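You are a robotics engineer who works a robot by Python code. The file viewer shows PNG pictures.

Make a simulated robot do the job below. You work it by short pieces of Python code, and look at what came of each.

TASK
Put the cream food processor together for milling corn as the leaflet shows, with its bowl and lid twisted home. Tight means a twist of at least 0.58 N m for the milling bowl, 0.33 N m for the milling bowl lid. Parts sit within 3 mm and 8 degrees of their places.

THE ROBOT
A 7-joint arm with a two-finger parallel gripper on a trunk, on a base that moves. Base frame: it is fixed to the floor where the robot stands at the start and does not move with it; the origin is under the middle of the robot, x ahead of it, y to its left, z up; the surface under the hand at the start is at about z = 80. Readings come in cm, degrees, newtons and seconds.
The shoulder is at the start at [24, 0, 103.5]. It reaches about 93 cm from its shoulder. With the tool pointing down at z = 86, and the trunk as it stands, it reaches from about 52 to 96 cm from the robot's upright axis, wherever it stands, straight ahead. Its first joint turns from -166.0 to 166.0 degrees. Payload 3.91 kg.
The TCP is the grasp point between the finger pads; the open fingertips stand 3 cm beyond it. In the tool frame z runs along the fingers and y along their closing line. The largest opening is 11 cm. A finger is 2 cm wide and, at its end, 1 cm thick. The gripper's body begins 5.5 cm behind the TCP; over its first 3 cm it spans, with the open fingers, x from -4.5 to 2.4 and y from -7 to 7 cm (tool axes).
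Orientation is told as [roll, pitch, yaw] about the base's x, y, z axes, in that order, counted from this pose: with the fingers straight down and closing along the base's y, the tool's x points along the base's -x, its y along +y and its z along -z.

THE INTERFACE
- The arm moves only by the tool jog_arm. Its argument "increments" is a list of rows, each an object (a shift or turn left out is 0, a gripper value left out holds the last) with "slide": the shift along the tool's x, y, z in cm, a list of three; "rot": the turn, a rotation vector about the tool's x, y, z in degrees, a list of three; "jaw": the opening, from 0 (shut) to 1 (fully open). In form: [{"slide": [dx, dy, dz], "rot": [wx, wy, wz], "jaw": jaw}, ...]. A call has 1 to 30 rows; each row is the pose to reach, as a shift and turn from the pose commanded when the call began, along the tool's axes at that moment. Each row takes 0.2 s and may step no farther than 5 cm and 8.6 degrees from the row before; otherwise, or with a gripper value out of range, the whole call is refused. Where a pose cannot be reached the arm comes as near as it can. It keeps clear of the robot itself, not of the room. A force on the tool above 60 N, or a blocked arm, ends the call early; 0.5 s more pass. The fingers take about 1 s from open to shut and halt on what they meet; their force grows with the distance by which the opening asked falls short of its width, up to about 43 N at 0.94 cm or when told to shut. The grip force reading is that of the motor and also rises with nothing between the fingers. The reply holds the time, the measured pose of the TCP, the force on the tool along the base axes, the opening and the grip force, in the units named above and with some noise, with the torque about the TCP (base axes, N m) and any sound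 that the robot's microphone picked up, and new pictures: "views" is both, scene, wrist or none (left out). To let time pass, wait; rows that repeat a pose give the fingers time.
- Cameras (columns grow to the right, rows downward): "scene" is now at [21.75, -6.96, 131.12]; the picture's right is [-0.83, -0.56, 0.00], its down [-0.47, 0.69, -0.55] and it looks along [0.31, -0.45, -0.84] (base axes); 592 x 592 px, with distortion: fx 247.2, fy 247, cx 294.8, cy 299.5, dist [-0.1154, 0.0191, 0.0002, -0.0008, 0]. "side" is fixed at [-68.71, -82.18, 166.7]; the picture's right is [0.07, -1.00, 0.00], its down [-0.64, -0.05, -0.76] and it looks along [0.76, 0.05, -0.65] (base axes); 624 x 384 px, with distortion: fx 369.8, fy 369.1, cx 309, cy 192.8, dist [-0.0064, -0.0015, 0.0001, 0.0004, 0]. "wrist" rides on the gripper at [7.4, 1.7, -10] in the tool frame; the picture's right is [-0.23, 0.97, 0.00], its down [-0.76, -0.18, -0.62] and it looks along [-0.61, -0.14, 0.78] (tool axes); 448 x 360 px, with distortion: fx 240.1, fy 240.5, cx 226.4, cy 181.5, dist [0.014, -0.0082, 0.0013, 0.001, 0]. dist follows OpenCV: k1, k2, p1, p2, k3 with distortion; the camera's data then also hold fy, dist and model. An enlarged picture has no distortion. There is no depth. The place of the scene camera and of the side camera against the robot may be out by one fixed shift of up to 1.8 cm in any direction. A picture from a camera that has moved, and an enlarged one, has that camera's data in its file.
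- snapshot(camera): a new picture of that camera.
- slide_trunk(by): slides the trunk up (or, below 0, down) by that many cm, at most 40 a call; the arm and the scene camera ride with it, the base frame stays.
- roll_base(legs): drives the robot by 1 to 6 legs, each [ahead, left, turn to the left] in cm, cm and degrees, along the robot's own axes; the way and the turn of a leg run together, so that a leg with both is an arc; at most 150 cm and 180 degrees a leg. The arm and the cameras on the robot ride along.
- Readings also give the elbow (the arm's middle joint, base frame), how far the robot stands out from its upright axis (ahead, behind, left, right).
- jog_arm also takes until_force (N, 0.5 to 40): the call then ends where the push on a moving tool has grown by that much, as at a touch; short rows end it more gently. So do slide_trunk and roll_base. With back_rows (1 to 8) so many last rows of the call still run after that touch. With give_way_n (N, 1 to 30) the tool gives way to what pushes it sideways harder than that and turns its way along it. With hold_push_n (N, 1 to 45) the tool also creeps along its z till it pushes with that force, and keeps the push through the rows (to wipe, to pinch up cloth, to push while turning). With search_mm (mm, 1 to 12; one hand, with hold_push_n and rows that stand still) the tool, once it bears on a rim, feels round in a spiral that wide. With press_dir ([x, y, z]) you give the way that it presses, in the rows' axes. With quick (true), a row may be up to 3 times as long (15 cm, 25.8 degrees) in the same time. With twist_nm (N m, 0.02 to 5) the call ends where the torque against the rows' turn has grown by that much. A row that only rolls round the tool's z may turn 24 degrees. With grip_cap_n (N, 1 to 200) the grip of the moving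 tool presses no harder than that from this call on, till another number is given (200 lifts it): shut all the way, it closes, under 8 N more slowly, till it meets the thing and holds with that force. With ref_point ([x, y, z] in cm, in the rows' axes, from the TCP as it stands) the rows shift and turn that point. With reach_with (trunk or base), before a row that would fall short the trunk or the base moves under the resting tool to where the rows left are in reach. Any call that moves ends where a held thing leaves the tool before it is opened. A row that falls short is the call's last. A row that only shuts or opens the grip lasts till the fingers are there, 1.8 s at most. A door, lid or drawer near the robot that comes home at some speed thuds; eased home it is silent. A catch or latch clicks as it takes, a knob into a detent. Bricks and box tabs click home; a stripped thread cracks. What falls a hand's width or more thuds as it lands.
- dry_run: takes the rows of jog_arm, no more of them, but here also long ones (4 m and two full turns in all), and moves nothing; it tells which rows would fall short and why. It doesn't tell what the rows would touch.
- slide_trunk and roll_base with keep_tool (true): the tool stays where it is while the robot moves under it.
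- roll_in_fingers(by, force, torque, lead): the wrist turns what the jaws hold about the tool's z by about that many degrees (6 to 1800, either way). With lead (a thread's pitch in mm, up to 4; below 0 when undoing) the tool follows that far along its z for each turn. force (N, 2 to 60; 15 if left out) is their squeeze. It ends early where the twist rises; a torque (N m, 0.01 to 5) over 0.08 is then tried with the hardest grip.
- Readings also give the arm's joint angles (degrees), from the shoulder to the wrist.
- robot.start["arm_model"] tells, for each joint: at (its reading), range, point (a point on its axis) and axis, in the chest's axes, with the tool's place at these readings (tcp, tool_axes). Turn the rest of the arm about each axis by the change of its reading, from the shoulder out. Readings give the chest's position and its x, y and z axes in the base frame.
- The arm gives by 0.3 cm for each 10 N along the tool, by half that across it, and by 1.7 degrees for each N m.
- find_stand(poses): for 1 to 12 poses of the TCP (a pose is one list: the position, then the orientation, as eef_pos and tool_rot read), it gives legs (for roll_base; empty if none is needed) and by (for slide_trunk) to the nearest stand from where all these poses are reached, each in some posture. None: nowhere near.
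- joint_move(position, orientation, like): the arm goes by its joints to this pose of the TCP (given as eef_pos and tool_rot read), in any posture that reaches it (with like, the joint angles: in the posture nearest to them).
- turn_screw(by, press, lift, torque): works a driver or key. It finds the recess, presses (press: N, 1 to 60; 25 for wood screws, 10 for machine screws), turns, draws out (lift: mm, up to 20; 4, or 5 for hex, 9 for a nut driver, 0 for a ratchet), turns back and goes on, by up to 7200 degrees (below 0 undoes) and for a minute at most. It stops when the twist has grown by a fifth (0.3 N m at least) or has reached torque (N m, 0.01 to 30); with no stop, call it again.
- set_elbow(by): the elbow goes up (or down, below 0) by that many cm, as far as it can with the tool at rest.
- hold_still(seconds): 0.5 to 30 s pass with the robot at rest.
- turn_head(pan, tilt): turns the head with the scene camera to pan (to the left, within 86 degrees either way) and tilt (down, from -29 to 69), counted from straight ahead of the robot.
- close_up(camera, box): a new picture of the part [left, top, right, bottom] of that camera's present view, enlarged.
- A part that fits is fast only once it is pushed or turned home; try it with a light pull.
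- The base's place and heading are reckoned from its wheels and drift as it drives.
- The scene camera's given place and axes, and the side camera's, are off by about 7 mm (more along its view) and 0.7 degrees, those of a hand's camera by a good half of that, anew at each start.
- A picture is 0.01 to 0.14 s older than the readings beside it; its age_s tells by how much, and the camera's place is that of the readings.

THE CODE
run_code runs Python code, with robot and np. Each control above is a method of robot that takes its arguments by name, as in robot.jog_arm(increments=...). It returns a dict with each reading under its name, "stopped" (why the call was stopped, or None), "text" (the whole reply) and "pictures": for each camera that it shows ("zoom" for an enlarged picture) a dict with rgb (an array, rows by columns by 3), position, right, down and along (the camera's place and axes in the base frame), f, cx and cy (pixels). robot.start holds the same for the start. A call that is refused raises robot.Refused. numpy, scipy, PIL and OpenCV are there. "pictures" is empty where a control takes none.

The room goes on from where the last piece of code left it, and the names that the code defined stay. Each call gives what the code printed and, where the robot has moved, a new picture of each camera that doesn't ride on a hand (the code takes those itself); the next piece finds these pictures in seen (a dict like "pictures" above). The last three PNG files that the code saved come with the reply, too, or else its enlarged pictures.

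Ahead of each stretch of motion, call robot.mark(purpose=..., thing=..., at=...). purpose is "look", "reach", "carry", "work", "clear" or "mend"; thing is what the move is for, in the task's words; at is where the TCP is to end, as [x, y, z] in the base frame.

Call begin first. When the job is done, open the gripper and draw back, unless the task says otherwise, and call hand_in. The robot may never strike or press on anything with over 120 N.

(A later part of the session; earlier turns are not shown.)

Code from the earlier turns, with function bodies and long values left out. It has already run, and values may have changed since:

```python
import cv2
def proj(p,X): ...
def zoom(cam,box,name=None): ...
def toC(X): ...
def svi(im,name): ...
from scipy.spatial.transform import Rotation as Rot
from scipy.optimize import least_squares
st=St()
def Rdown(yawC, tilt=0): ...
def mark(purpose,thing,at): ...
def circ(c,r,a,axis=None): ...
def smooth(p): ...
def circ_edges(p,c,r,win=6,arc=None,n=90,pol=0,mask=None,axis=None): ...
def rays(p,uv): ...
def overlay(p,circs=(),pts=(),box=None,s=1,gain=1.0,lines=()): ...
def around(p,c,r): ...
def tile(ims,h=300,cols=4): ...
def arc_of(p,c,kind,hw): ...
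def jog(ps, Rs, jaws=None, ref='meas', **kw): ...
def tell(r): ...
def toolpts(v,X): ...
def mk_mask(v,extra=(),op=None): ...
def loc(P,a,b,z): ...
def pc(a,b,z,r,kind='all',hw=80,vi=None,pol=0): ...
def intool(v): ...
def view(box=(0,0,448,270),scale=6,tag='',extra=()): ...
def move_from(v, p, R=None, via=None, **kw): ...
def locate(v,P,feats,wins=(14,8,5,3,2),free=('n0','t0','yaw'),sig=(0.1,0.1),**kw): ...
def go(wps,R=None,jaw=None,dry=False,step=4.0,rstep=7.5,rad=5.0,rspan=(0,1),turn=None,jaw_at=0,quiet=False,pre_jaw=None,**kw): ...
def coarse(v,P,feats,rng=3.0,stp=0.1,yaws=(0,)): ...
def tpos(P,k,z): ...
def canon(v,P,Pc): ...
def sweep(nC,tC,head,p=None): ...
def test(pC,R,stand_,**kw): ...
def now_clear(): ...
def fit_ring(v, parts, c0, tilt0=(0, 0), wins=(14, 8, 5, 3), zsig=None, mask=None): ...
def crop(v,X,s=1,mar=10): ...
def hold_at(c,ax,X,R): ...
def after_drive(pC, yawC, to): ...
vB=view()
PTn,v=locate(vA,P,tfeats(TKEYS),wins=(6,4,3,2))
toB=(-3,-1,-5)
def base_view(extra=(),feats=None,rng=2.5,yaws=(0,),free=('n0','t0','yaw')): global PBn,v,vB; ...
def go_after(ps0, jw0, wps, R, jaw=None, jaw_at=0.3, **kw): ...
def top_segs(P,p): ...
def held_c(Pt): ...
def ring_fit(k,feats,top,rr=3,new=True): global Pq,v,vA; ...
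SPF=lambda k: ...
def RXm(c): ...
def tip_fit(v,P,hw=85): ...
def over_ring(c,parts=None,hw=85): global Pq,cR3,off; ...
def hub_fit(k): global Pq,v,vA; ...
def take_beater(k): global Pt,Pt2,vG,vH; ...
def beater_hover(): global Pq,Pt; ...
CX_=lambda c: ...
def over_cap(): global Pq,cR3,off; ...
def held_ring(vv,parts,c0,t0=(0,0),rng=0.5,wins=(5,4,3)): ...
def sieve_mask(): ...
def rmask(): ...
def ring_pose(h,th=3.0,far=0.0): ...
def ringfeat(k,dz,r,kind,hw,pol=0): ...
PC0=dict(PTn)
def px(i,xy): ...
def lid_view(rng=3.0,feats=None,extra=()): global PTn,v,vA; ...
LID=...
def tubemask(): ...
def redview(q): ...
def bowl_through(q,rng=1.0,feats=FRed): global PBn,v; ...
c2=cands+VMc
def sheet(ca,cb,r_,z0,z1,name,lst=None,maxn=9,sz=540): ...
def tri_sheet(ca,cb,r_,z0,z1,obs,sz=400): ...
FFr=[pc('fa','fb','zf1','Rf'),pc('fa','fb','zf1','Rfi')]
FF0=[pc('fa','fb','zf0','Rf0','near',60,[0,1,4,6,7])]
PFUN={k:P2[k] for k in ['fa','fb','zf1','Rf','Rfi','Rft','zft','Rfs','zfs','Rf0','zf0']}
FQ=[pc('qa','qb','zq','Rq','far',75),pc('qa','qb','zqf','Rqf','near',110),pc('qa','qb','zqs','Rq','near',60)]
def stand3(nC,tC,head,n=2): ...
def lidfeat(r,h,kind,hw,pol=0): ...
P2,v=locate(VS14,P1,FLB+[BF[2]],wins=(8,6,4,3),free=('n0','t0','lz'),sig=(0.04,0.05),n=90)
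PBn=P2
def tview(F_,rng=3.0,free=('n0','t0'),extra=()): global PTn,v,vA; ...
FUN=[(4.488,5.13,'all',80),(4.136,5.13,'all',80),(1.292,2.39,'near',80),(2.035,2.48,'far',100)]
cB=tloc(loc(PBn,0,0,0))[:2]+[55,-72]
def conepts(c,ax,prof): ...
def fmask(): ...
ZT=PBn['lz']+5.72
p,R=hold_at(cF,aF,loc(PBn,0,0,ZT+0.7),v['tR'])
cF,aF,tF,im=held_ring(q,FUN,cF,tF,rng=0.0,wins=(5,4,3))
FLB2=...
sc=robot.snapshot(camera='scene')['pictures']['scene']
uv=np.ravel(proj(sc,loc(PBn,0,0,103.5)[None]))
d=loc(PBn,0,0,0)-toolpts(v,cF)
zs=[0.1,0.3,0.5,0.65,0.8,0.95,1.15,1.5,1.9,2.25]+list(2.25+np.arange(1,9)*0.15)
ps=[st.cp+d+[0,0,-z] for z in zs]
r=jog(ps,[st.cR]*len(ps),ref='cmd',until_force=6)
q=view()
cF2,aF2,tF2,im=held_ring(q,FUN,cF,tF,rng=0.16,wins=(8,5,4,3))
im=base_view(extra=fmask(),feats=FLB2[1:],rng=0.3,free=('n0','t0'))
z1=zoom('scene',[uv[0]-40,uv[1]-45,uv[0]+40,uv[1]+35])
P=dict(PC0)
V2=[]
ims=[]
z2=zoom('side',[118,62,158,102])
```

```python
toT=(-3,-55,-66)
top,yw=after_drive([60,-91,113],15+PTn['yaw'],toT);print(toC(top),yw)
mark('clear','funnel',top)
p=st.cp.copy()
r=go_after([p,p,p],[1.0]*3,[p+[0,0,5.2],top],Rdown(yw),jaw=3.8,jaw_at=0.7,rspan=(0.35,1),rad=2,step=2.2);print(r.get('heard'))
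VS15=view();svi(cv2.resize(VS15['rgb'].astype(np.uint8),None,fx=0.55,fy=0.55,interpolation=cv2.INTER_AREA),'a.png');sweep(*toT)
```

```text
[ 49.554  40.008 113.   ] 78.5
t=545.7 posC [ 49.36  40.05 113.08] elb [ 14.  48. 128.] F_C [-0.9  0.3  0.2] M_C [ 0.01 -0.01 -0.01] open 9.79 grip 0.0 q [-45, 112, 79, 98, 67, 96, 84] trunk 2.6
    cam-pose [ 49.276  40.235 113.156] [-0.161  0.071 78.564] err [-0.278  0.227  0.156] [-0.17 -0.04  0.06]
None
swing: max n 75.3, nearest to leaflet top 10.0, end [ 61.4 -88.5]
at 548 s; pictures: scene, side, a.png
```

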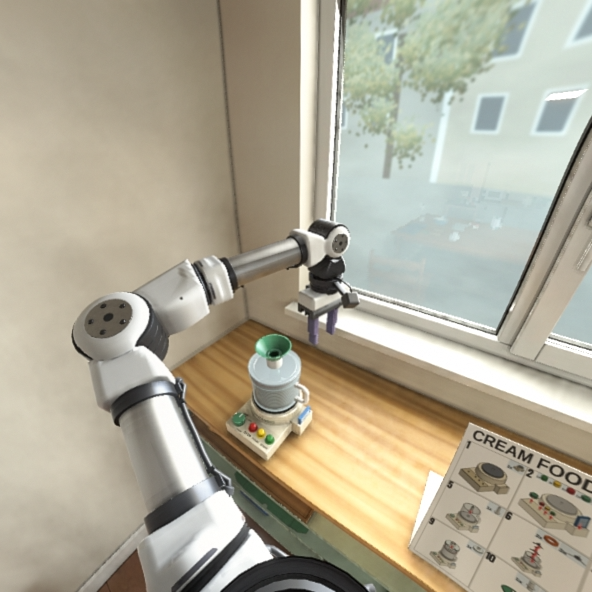

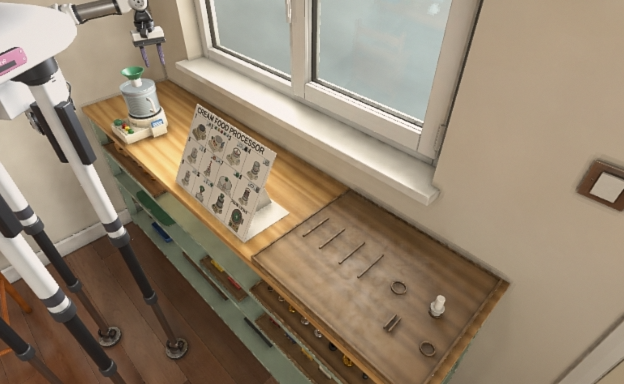

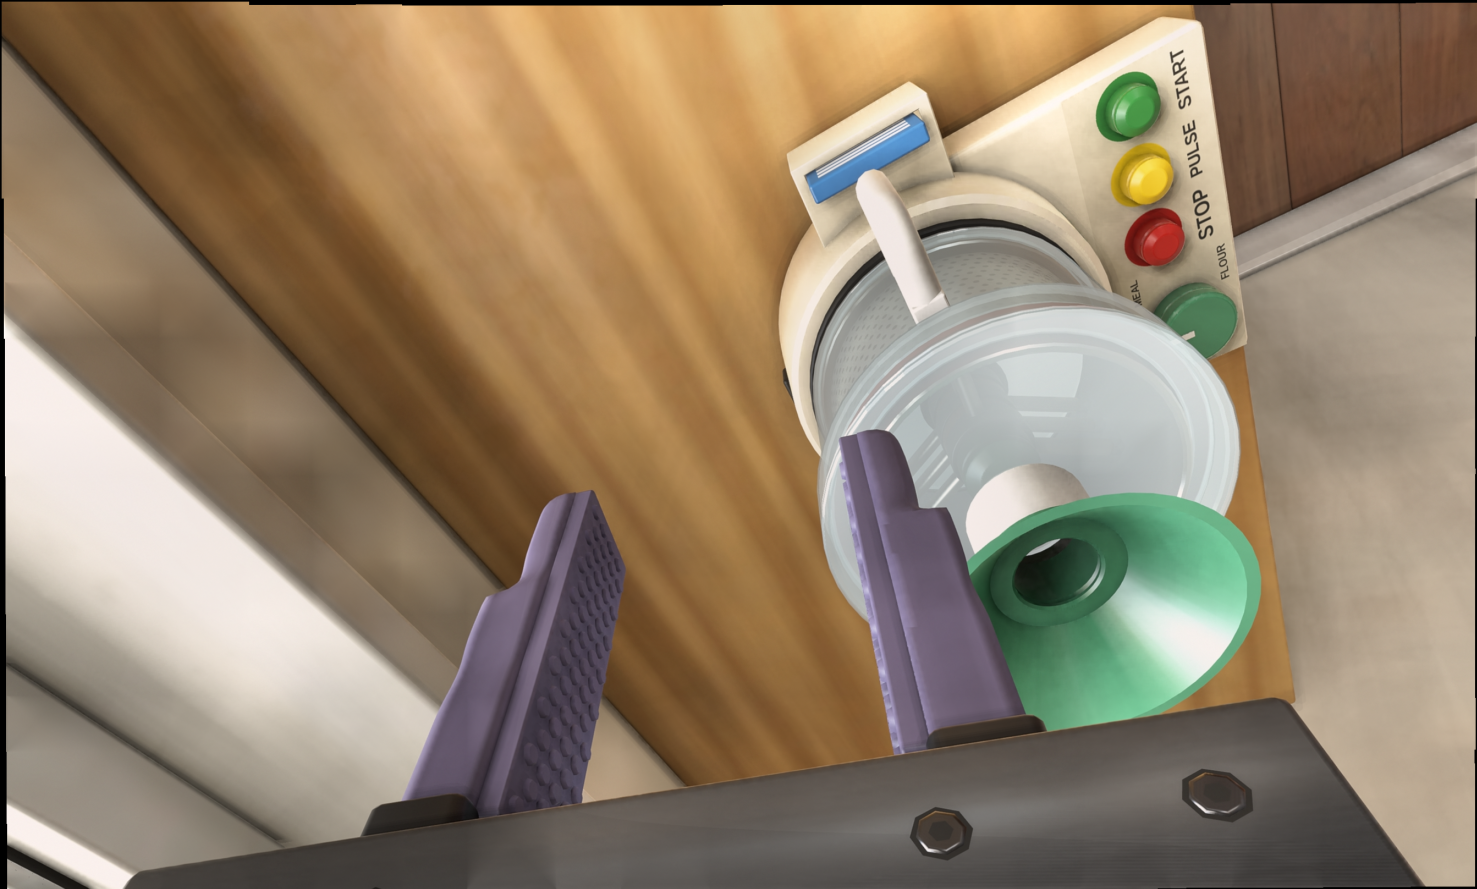

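```python
mark('reach','pusher',tpos(PTn,'q',87.9))
r=stand3(*toT)
svi(tview(FQ,rng=2.0),'a.png');now_clear()
```

```text
t=553.3 posC [ 55.95 -87.4  112.98] elb [ 45. -53. 128.] F_C [ 0.  -0.6  0.1] M_C [ 0.02 -0.01 -0.03] open 3.78 grip 0.1 q [-45, 112, 80, 98, 67, 96, 84] trunk 2.6
    cam-pose [ 56.038 -87.319 113.12 ] [-0.008  0.076 17.884] err [ 0.024  0.231 -0.012] [0.03 0.1  0.01]
baseC [ -9.08  -54.938] -63.2
None stops 1
coarse [6.  0.  0.6 0. ]
{'n0': 50.002, 't0': -68.347} 
D [[-0.0, -0.0, 0.01, 0.0, 0.0, -0.0]] G [] mount  med 0.004 240
clear {'upper': 22.5, 'fore': 23.5, 'hand': 45.8, 'cam': 51.9}
at 553 s; pictures: scene, side, a.png
```

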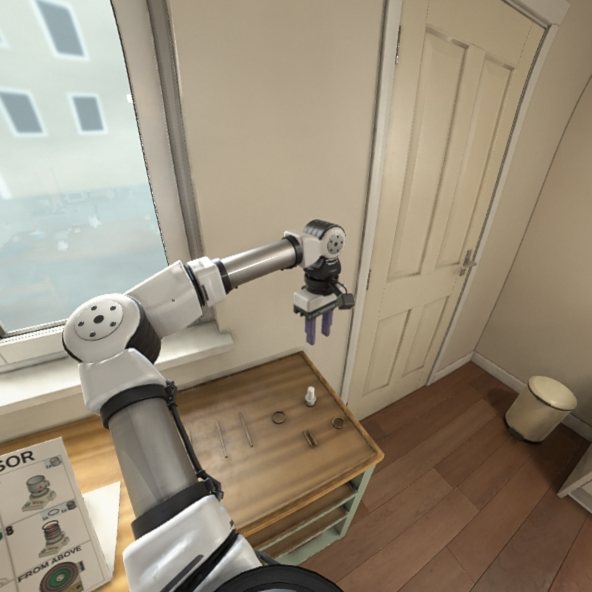

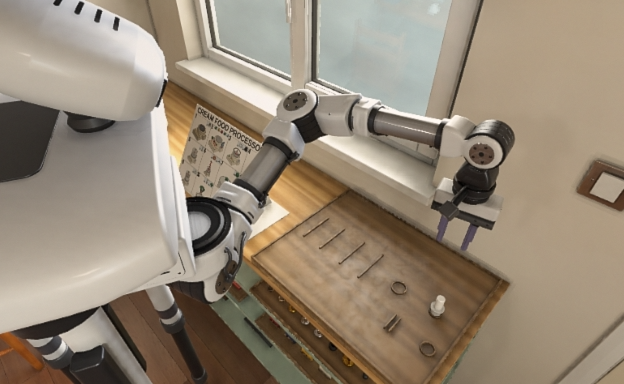

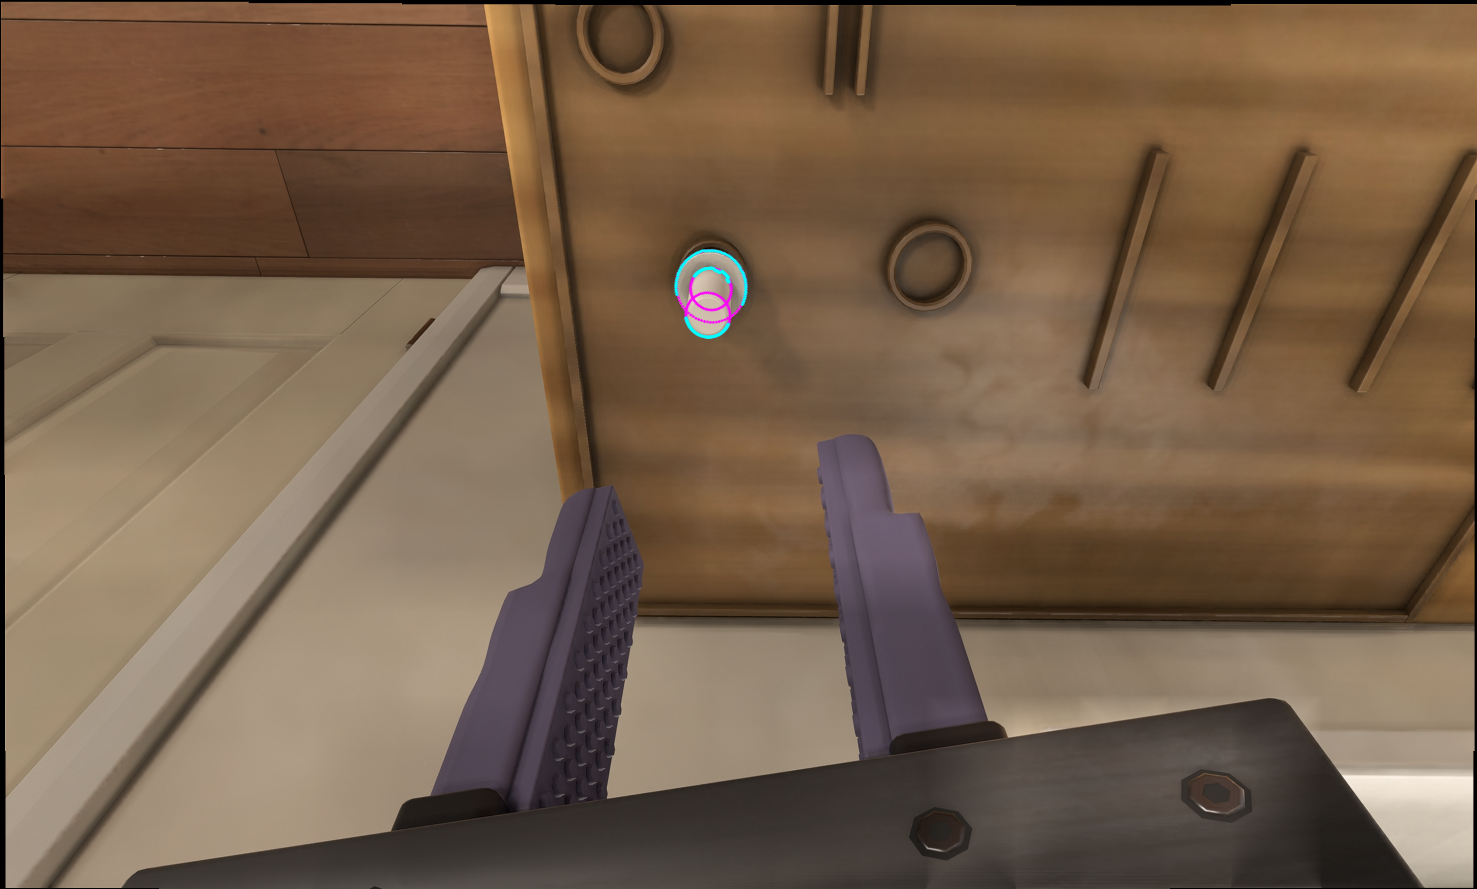

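```python
R=Rdown(17.8);p=tpos(PTn,'q',91.6)
move_from(v,p,R,via=[p+[0,0,6]],step=3.8)
svi(tview(FQ,rng=0.6),'a.png');print(v['tR'].T@(tpos(PTn,'q',88.0)-v['tp']))
```

```text
t=555.9 posC [ 60.03 -88.76  91.43] elb [ 49. -54. 117.] F_C [ 1.  -0.3  0.3] M_C [-0.03  0.02 -0.01] open 3.78 grip 0.1 q [-41, 96, 98, 97, 85, 81, 86] trunk 2.6
    cam-pose [ 60.061 -88.658  91.421] [-0.019  0.077 17.787] err [-0.141 -0.085 -0.242] [ 0.04  0.18 -0.  ]
coarse [ 5.08 -0.1  -0.    0.  ]
{'n0': 49.965, 't0': -68.381} 
D [[-0.0, -0.0, 0.13, 0.01, 0.02, -0.0]] G [] mount  med 0.005 240
[-0.195  0.243  3.555]
at 556 s; pictures: scene, side, a.png
```

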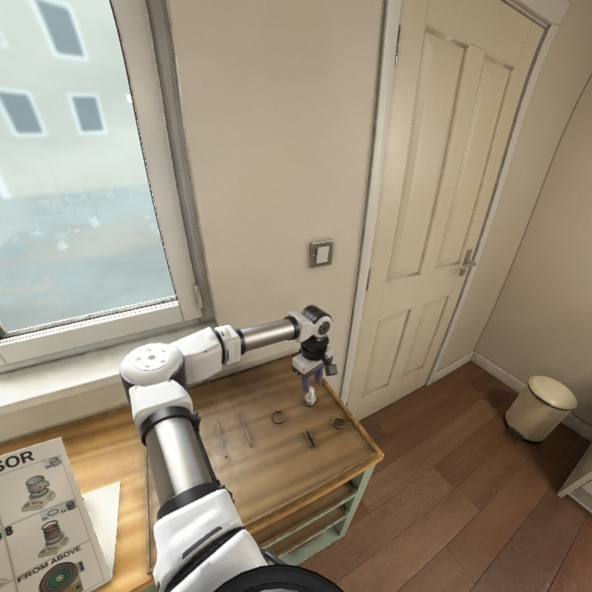

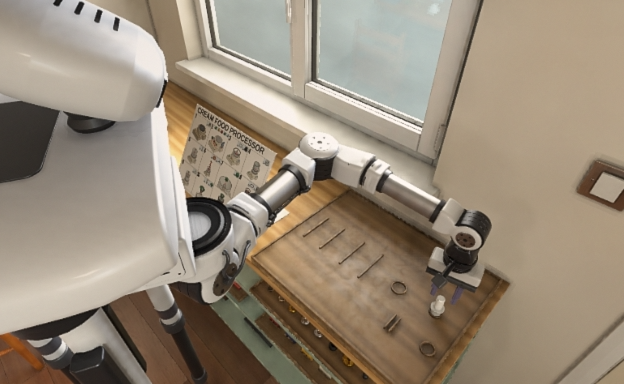

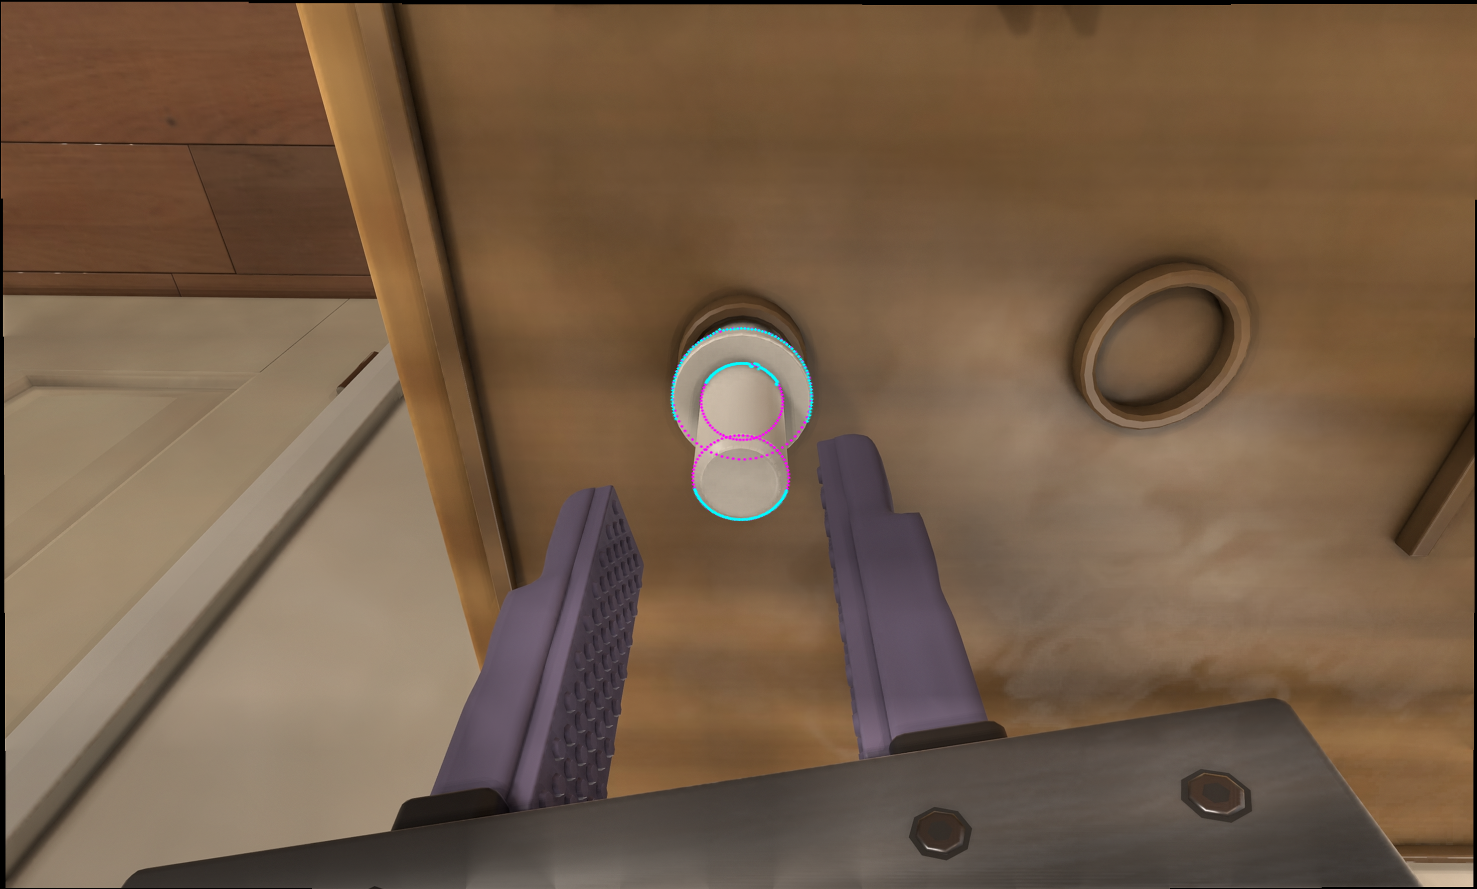

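```python
d=tpos(PTn,'q',88.0)-v['tp'];Rn=R@v['tR'].T@st.cR
dl=np.r_[d[:2],0];dz=np.r_[0,0,d[2]]
ps=[st.cp+dl*min(1,f_*2)+dz*f_ for f_ in(0.25,0.6,0.88,1,1,1)]
r=jog(ps,[Rn]*6,[None,None,None,3.0/11,3.0/11,0],ref='cmd',grip_cap_n=22);tell(r)
PSH=[(0.99,6.41,'far',55),(1.705,2.416,'near',75),(0.99,2.73,'near',55)]
q=view();c0=q['tR'].T@(tpos(PTn,'q',80.8)-q['tp']);print(c0)
cP,aP,tP,im=held_ring(q,PSH,c0,(0,0),rng=0.25,wins=(10,6,4,3));print(q['tR']@aP);svi(im,'a.png')
```

```text
t=558.0 posC [ 60.09 -88.24  88.02] elb [ 49. -55. 115.] F_C [-0.1  0.2  1.1] M_C [0.04 0.01 0.  ] open 1.84 grip 20.2 q [-41, 93, 101, 97, 88, 78, 85] trunk 2.6
     {'mean force': [0.04, 0.06, 0.2]}
    cam-pose [ 60.064 -88.368  87.845] [-0.227  0.014 17.799] err [-0.243 -0.083 -0.262] [-0.15  0.3  -0.  ]
[-0.05  -0.086  7.115]
centre [ 0.155 -0.135  5.574] tilt [ 4.79 11.1 ] med 0.0067 [31, 48, 58]
[-0.14   0.158  0.978]
at 558 s; pictures: scene, side, a.png
```

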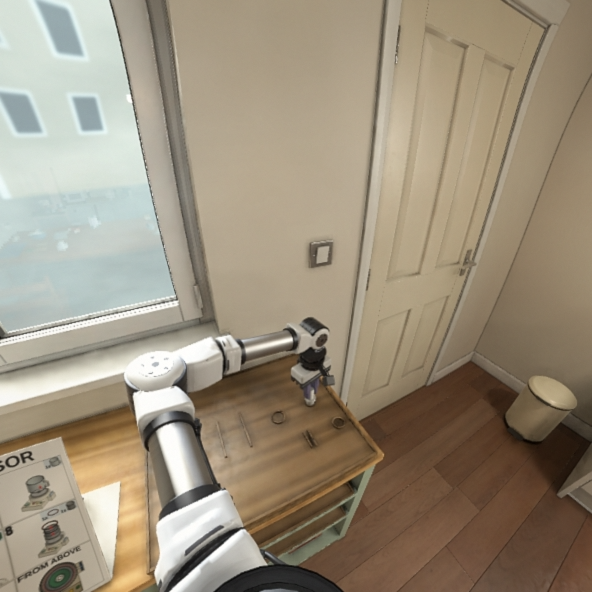

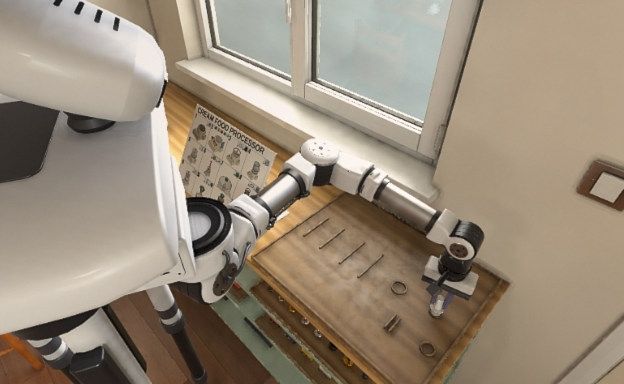

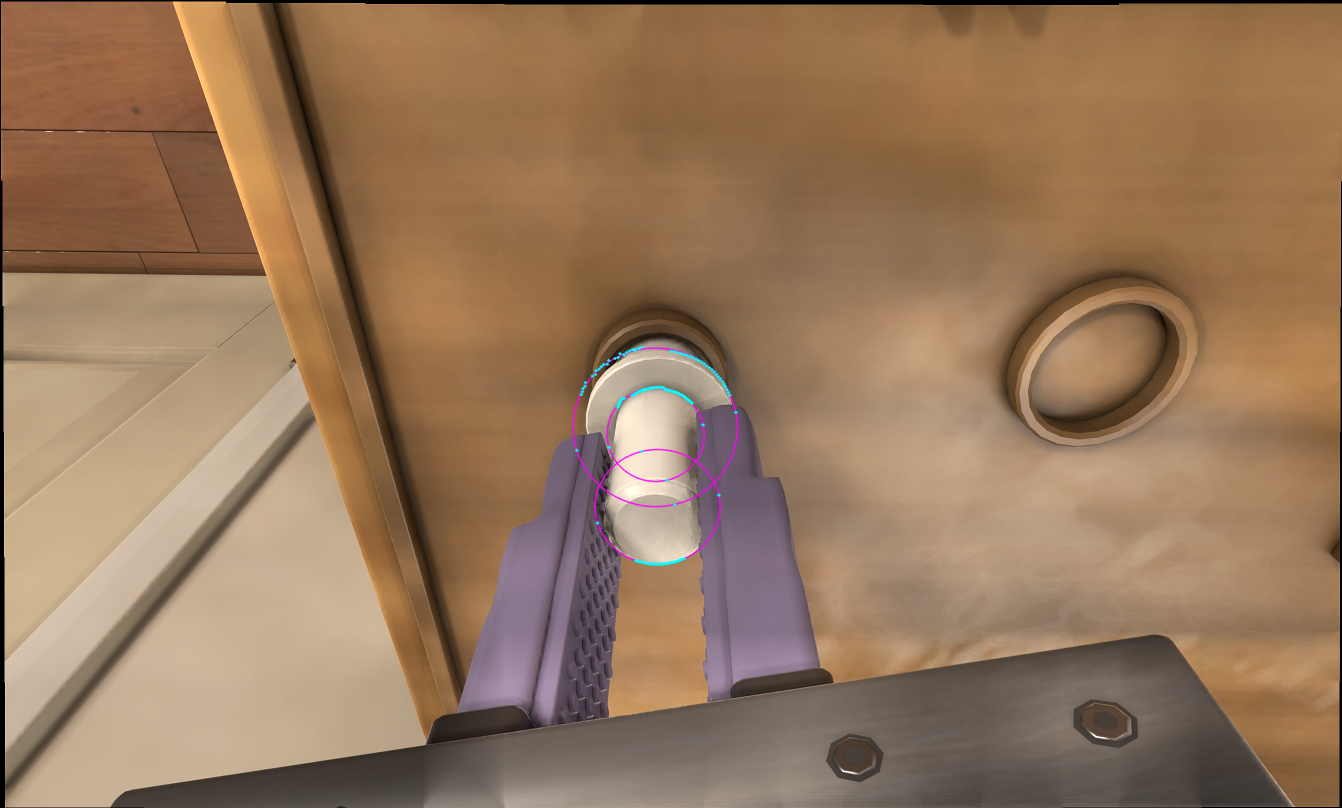

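```python
top,yw=after_drive([cB[0]-0.3,cB[1]-0.2,116.5],74+PTn['yaw'],toB);print(toC(top),yw)
mark('carry','pusher',loc(PBn,0,0,108.5))
r=go([st.cp+[0,0,7],top],Rdown(yw),rspan=(0.25,1),step=3.5,rad=3);sweep(*toB)
q=view();VP1=q;cP,aP,tP,im=fit_ring(q,PSH,[-0.02,0,7.15],(0,0),wins=(6,4,3));print(q['tR']@aP)
svi(im,'a.png');svi(crop(q,toolpts(q,[[x,y,z] for x in(-2,2) for y in(-2.5,2.5) for z in(0,7.5)]),s=1.6).astype(np.uint8),'b.png')
```

```text
[ 61.144 -77.796 116.5  ] 15.799999999999994
t=560.4 posC [ 60.98 -77.82 116.06] elb [ 43. -47. 128.] F_C [-0.1  0.   0. ] M_C [-0.01 -0.02  0.01] open 1.84 grip 20.4 q [-56, 112, 77, 94, 66, 100, 100] trunk 2.6
    cam-pose [ 61.086 -77.857 116.156] [-0.138  0.066 15.955] err [-0.058 -0.06  -0.344] [-0.1   0.12  0.15]
swing: max n 77.2, nearest to leaflet top 13.2, end [51.5 48.9]
centre [-0.262  0.29   6.374] tilt [-5.1  11.56] med 0.0068 [1, 61, 64]
[-0.217  0.01   0.976]
at 560 s; pictures: scene, side, a.png, b.png
```

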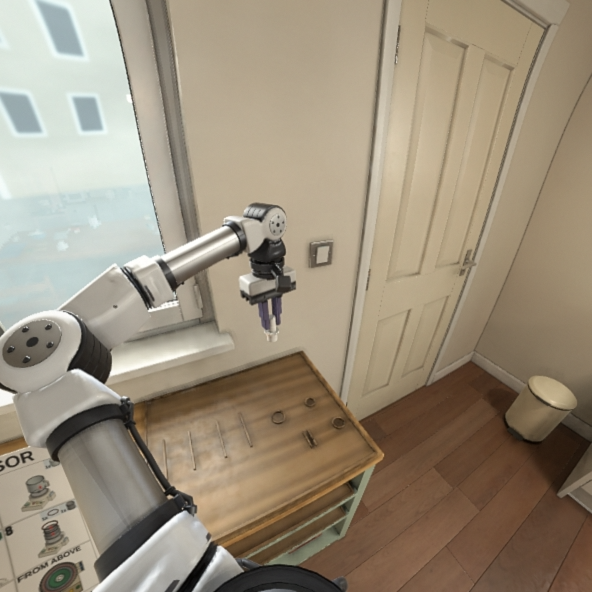

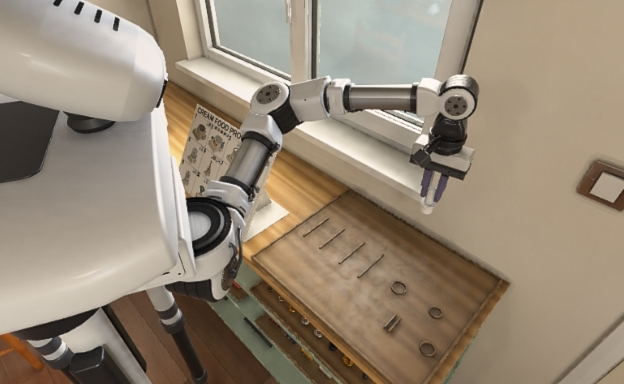

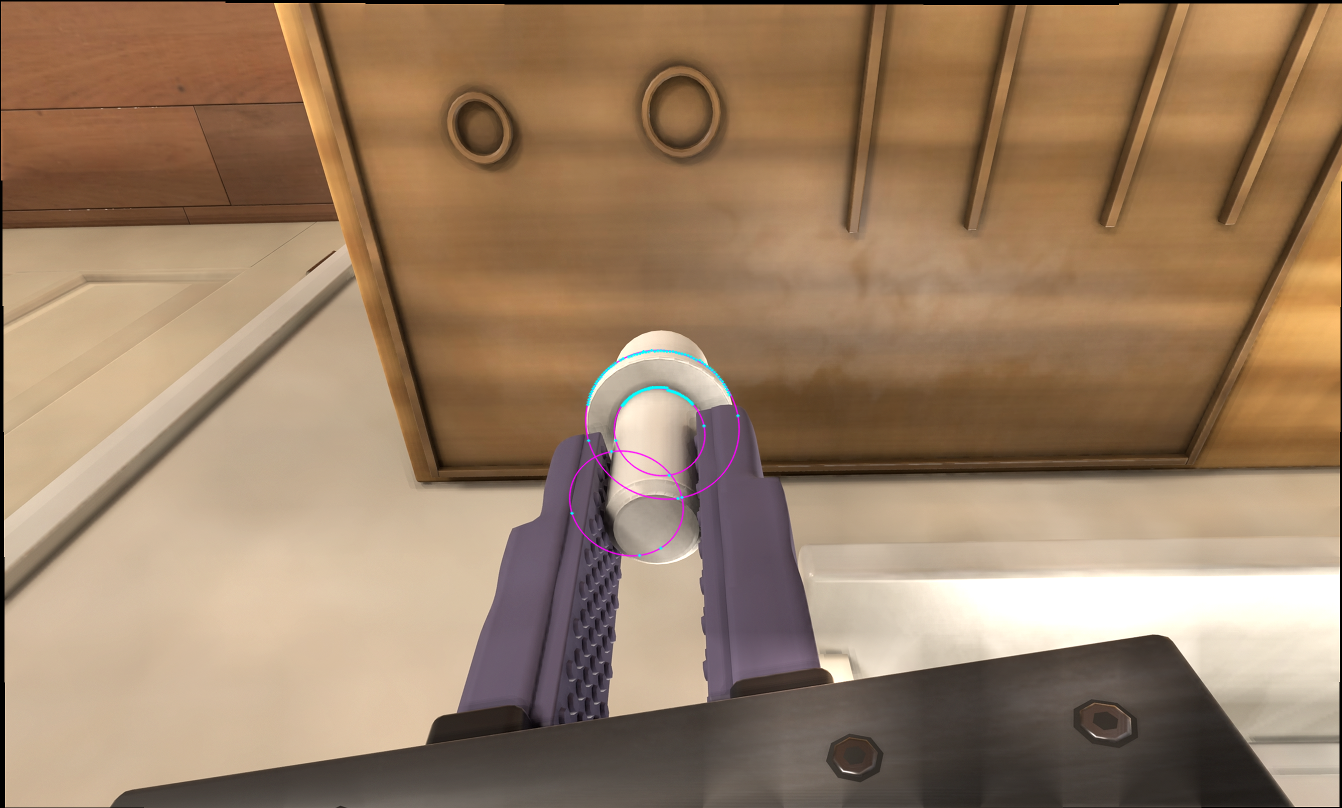

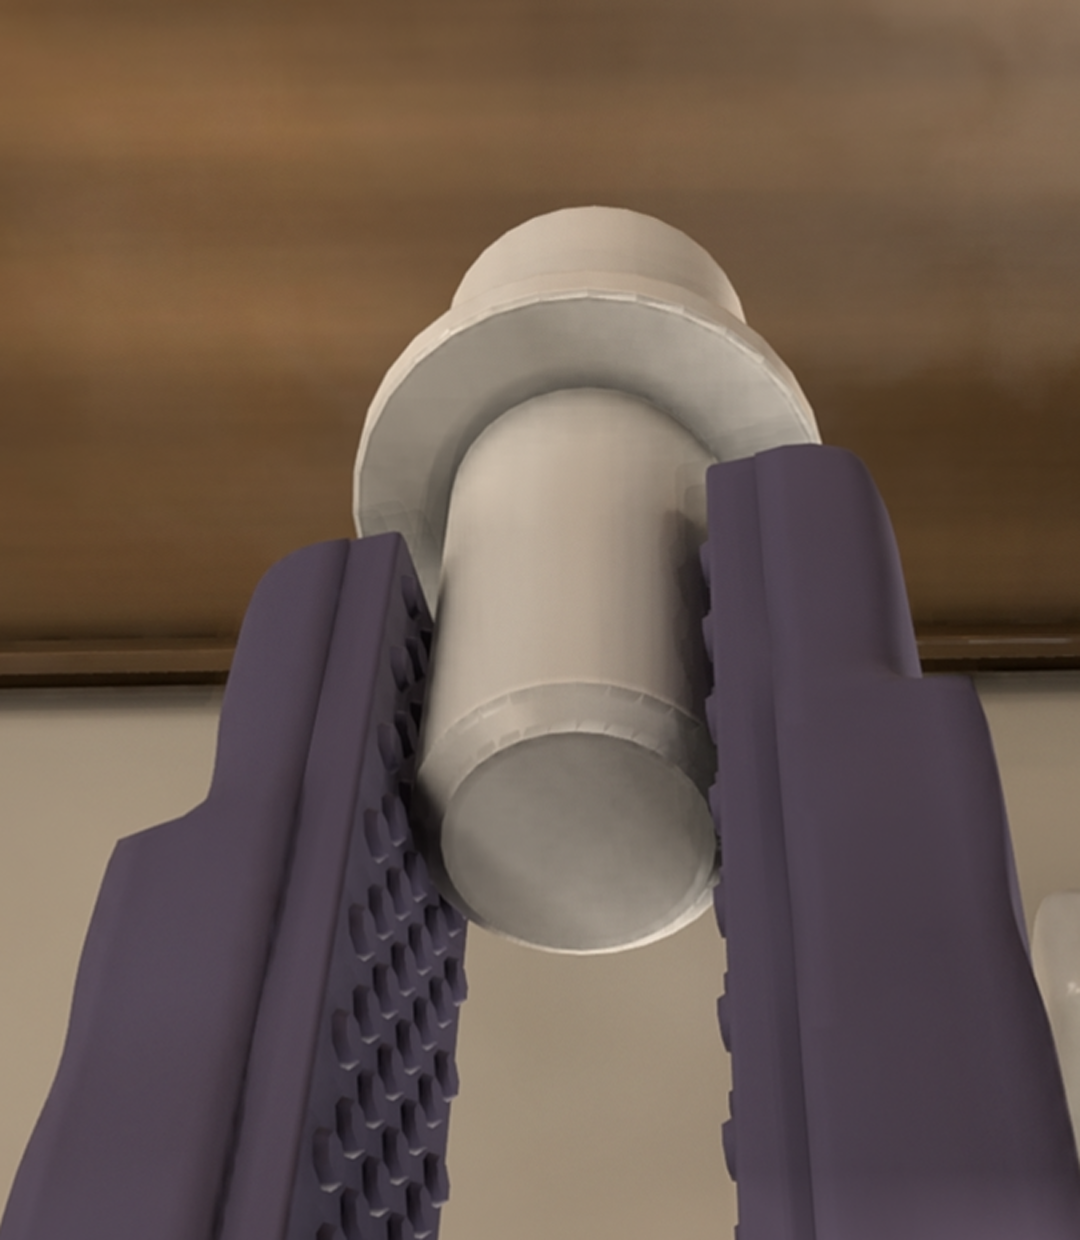

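```python
def fit_pusher(vv,x0=(0.0,7.17,0.0),wins=(12,8,5,3),parts=None,zs=0.08):
    q=intool(vv);smooth(q);mk=mk_mask(dict(vv))['mask'];x=np.array([x0[0],0.0,x0[1],x0[2],1.2]);xi=x.copy()
    def circs(x):
        A=Rot.from_rotvec(np.radians([0,x[3],0])).as_matrix();c=np.array([x[0],-x[1],-x[2]])
        return A,[(c+A[:,2]*h,r_,k_,hw,pol) for r_,h,k_,hw,pol in [(0.99,6.41,'far',45,0),(1.705,2.416,'near',80,-1),(0.99,2.73,'near',50,0),(x[4],0.06,'near',50,0),(0.99,6.41,'near',50,0)][:4]]
    for w in wins:
        A,C=circs(x);E=[circ_edges(q,c,r_,w,arc_of(q,c,k_,hw),n=60,mask=mk,axis=A,pol=pol) for c,r_,k_,hw,pol in C]
        def f(x):
            A,C=circs(x);out=[]
            for e,(c,r_,*_) in zip(E,C):
                if len(e)==0: continue
                o,d=rays(q,e);X=o+d*(((c-o)@A[:,2])/(d@A[:,2]))[:,None];z=(np.linalg.norm(X-c,axis=1)-r_)/0.015;out.append(np.sign(z)*np.sqrt(np.log1p(z*z))*0.3)
            return np.concatenate(out+[[(x[2]-xi[2])/zs,(x[3]-xi[3])/0.4,x[1]/0.03,(x[4]-1.2)/0.05]])
        x=least_squares(f,x).x
    A,C=circs(x);print('x,y,z,tilt,plug r',x.round(3),[len(e) for e in E])
    im=overlay(q,pts=[e for e in E if len(e)],lines=[circ(c,r_,np.arange(0,361,4),A) for c,r_,*_ in C],box=around(q,np.array([0,0,-3.5]),3.2),s=1.6)
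    return x[:3].copy(),A[:,2]*[1,-1,-1],im
cP,aP,im=fit_pusher(VP1);svi(im,'a.png')
```

```text
x,y,z,tilt,plug r [-0.024 -0.025  7.254  0.157  1.206] [36, 48, 58, 60]
at 560 s; pictures: a.png
```

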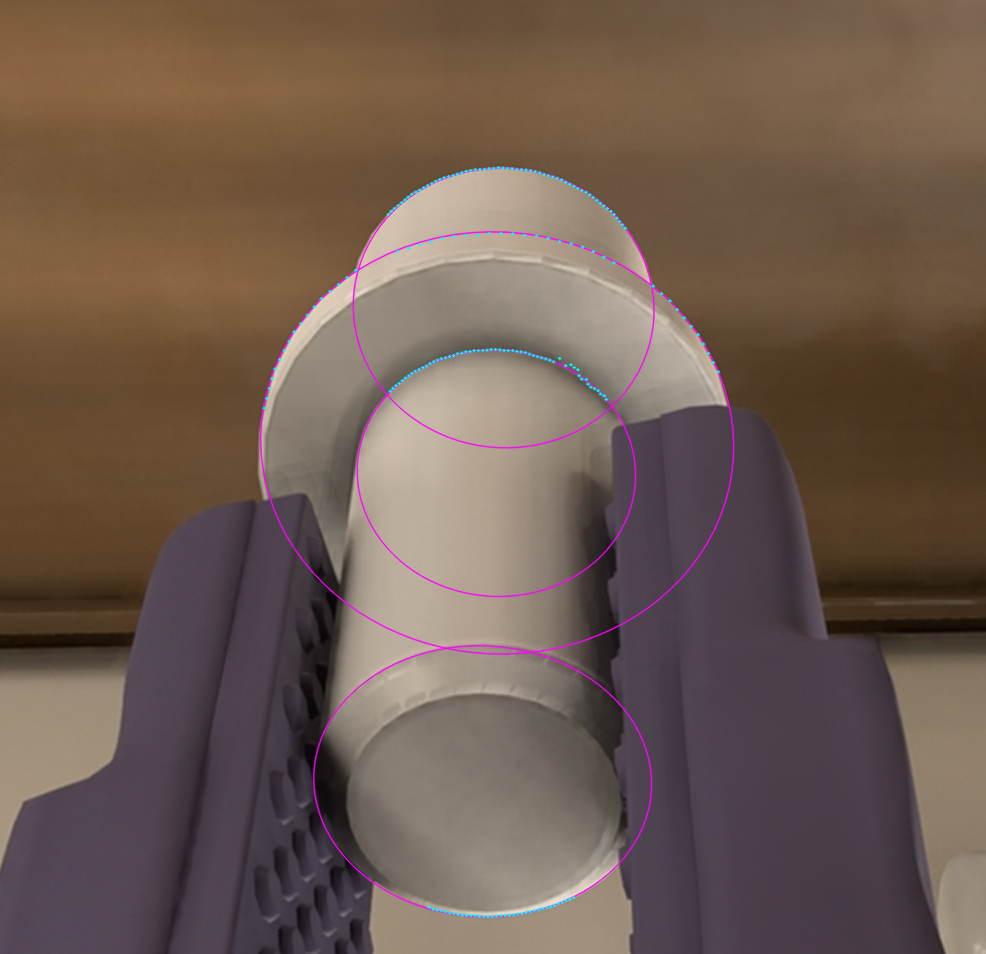

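```python
r=stand3(*toB)
def pmask(): return [conepts(cP,aP,[(1.28,-0.05),(1.28,2.4)]),conepts(cP,aP,[(1.78,2.3),(1.78,2.8)]),conepts(cP,aP,[(1.06,2.7),(1.06,6.7)])]
PBn['fz']=101.19
def funfeat(r,h,kind,hw,pol=0): return (lambda P:(loc(P,0,0,P['fz']+h),r),kind,hw,None,pol)
FFB=[funfeat(*x) for x in FUN]
im=base_view(extra=pmask(),feats=FFB,rng=2.5,free=('n0','t0'));svi(im,'a.png');print(toC(toolpts(v,cP)))
```

```text
t=565.7 posC [ 44.58  49.95 116.01] elb [  9.  49. 128.] F_C [ 0.8  1.1 -0.5] M_C [ 0.02 -0.01  0.03] open 1.84 grip 20.3 q [-56, 112, 77, 94, 66, 100, 100] trunk 2.6
    cam-pose [ 44.605  50.129 116.168] [-0.121  0.119 76.232] err [ 0.023 -0.081 -0.344] [-0.15 -0.02  0.15]
baseC [-10.136   0.866] -3.3
None stops 1
coarse [ 3.23 -0.9   0.4   0.  ]
{'n0': 42.248, 't0': 50.479} 
D [[0.0, 0.0, -0.1, 0.0, 0.0, -0.0]] G [] mount  med 0.005 295
[ 44.638  50.058 108.749]
at 566 s; pictures: scene, side, a.png
```

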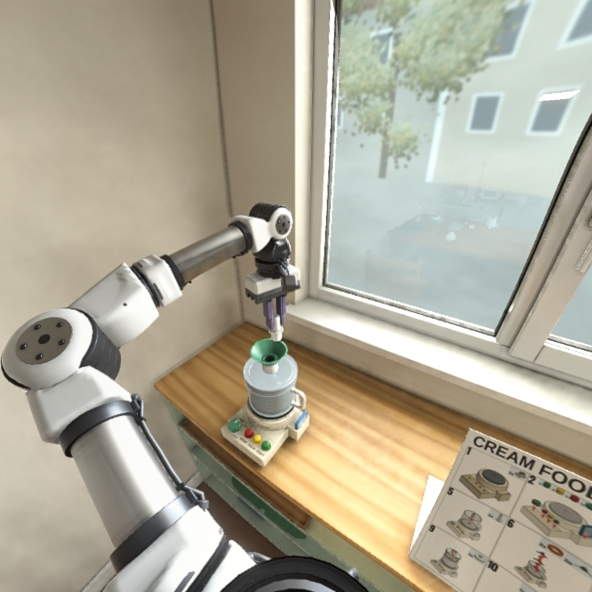

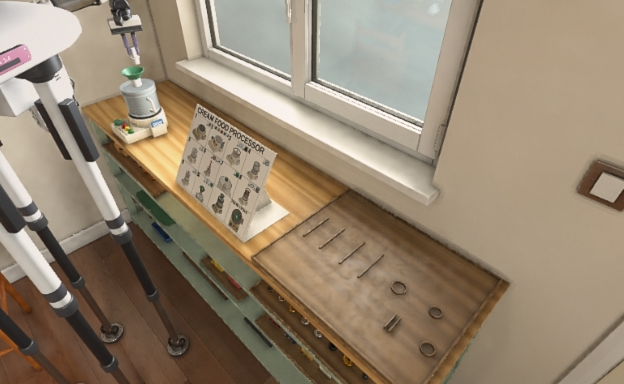

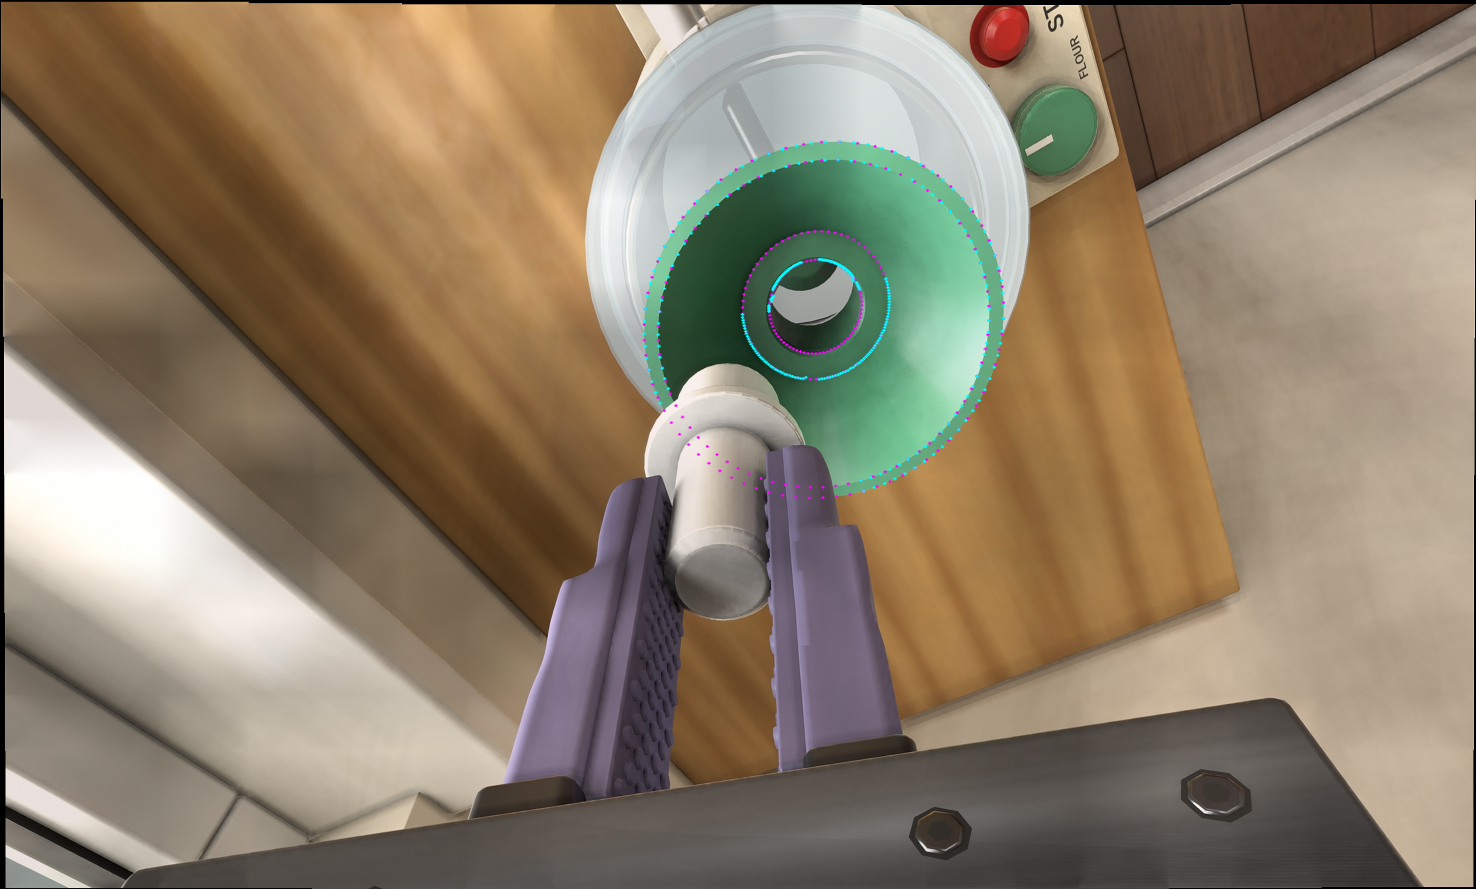

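```python
ZS=PBn['fz']+2.48
p,R=hold_at(cP,aP,loc(PBn,0,0,ZS+0.75),v['tR'])
move_from(v,p,R,via=[p+[0,0,2.5]],step=1.2,rad=1.5)
im=base_view(extra=pmask(),feats=FFB,rng=0.5,free=('n0','t0'));svi(im,'a.png')
cP,aP,im=fit_pusher(vB,x0=(cP[0],7.22,0.1),wins=(5,4,3))
print('plug',toC(toolpts(v,cP)),v['tR']@aP,ZS)
```

```text
t=567.9 posC [ 42.26  50.26 111.66] elb [  6.  50. 126.] F_C [-1.   0.2 -0.6] M_C [-0.02  0.02  0.01] open 1.84 grip 20.7 q [-60, 109, 78, 101, 69, 97, 99] trunk 2.6
    cam-pose [ 42.244  50.423 111.682] [-0.112  0.012 76.176] err [ 0.035 -0.21  -0.502] [-0.16 -0.21  0.1 ]
coarse [ 2.57 -0.   -0.    0.  ]
{'n0': 42.233, 't0': 50.486} 
D [[0.0, -0.0, -0.01, 0.0, -0.02, -0.0]] G [] mount  med 0.0042 213
x,y,z,tilt,plug r [-0.025 -0.019  7.257  0.158  1.202] [40, 54, 59, 60]
plug [ 42.291  50.376 104.409] [-0.003  0.     1.   ] 103.67
at 568 s; pictures: scene, side, a.png
```

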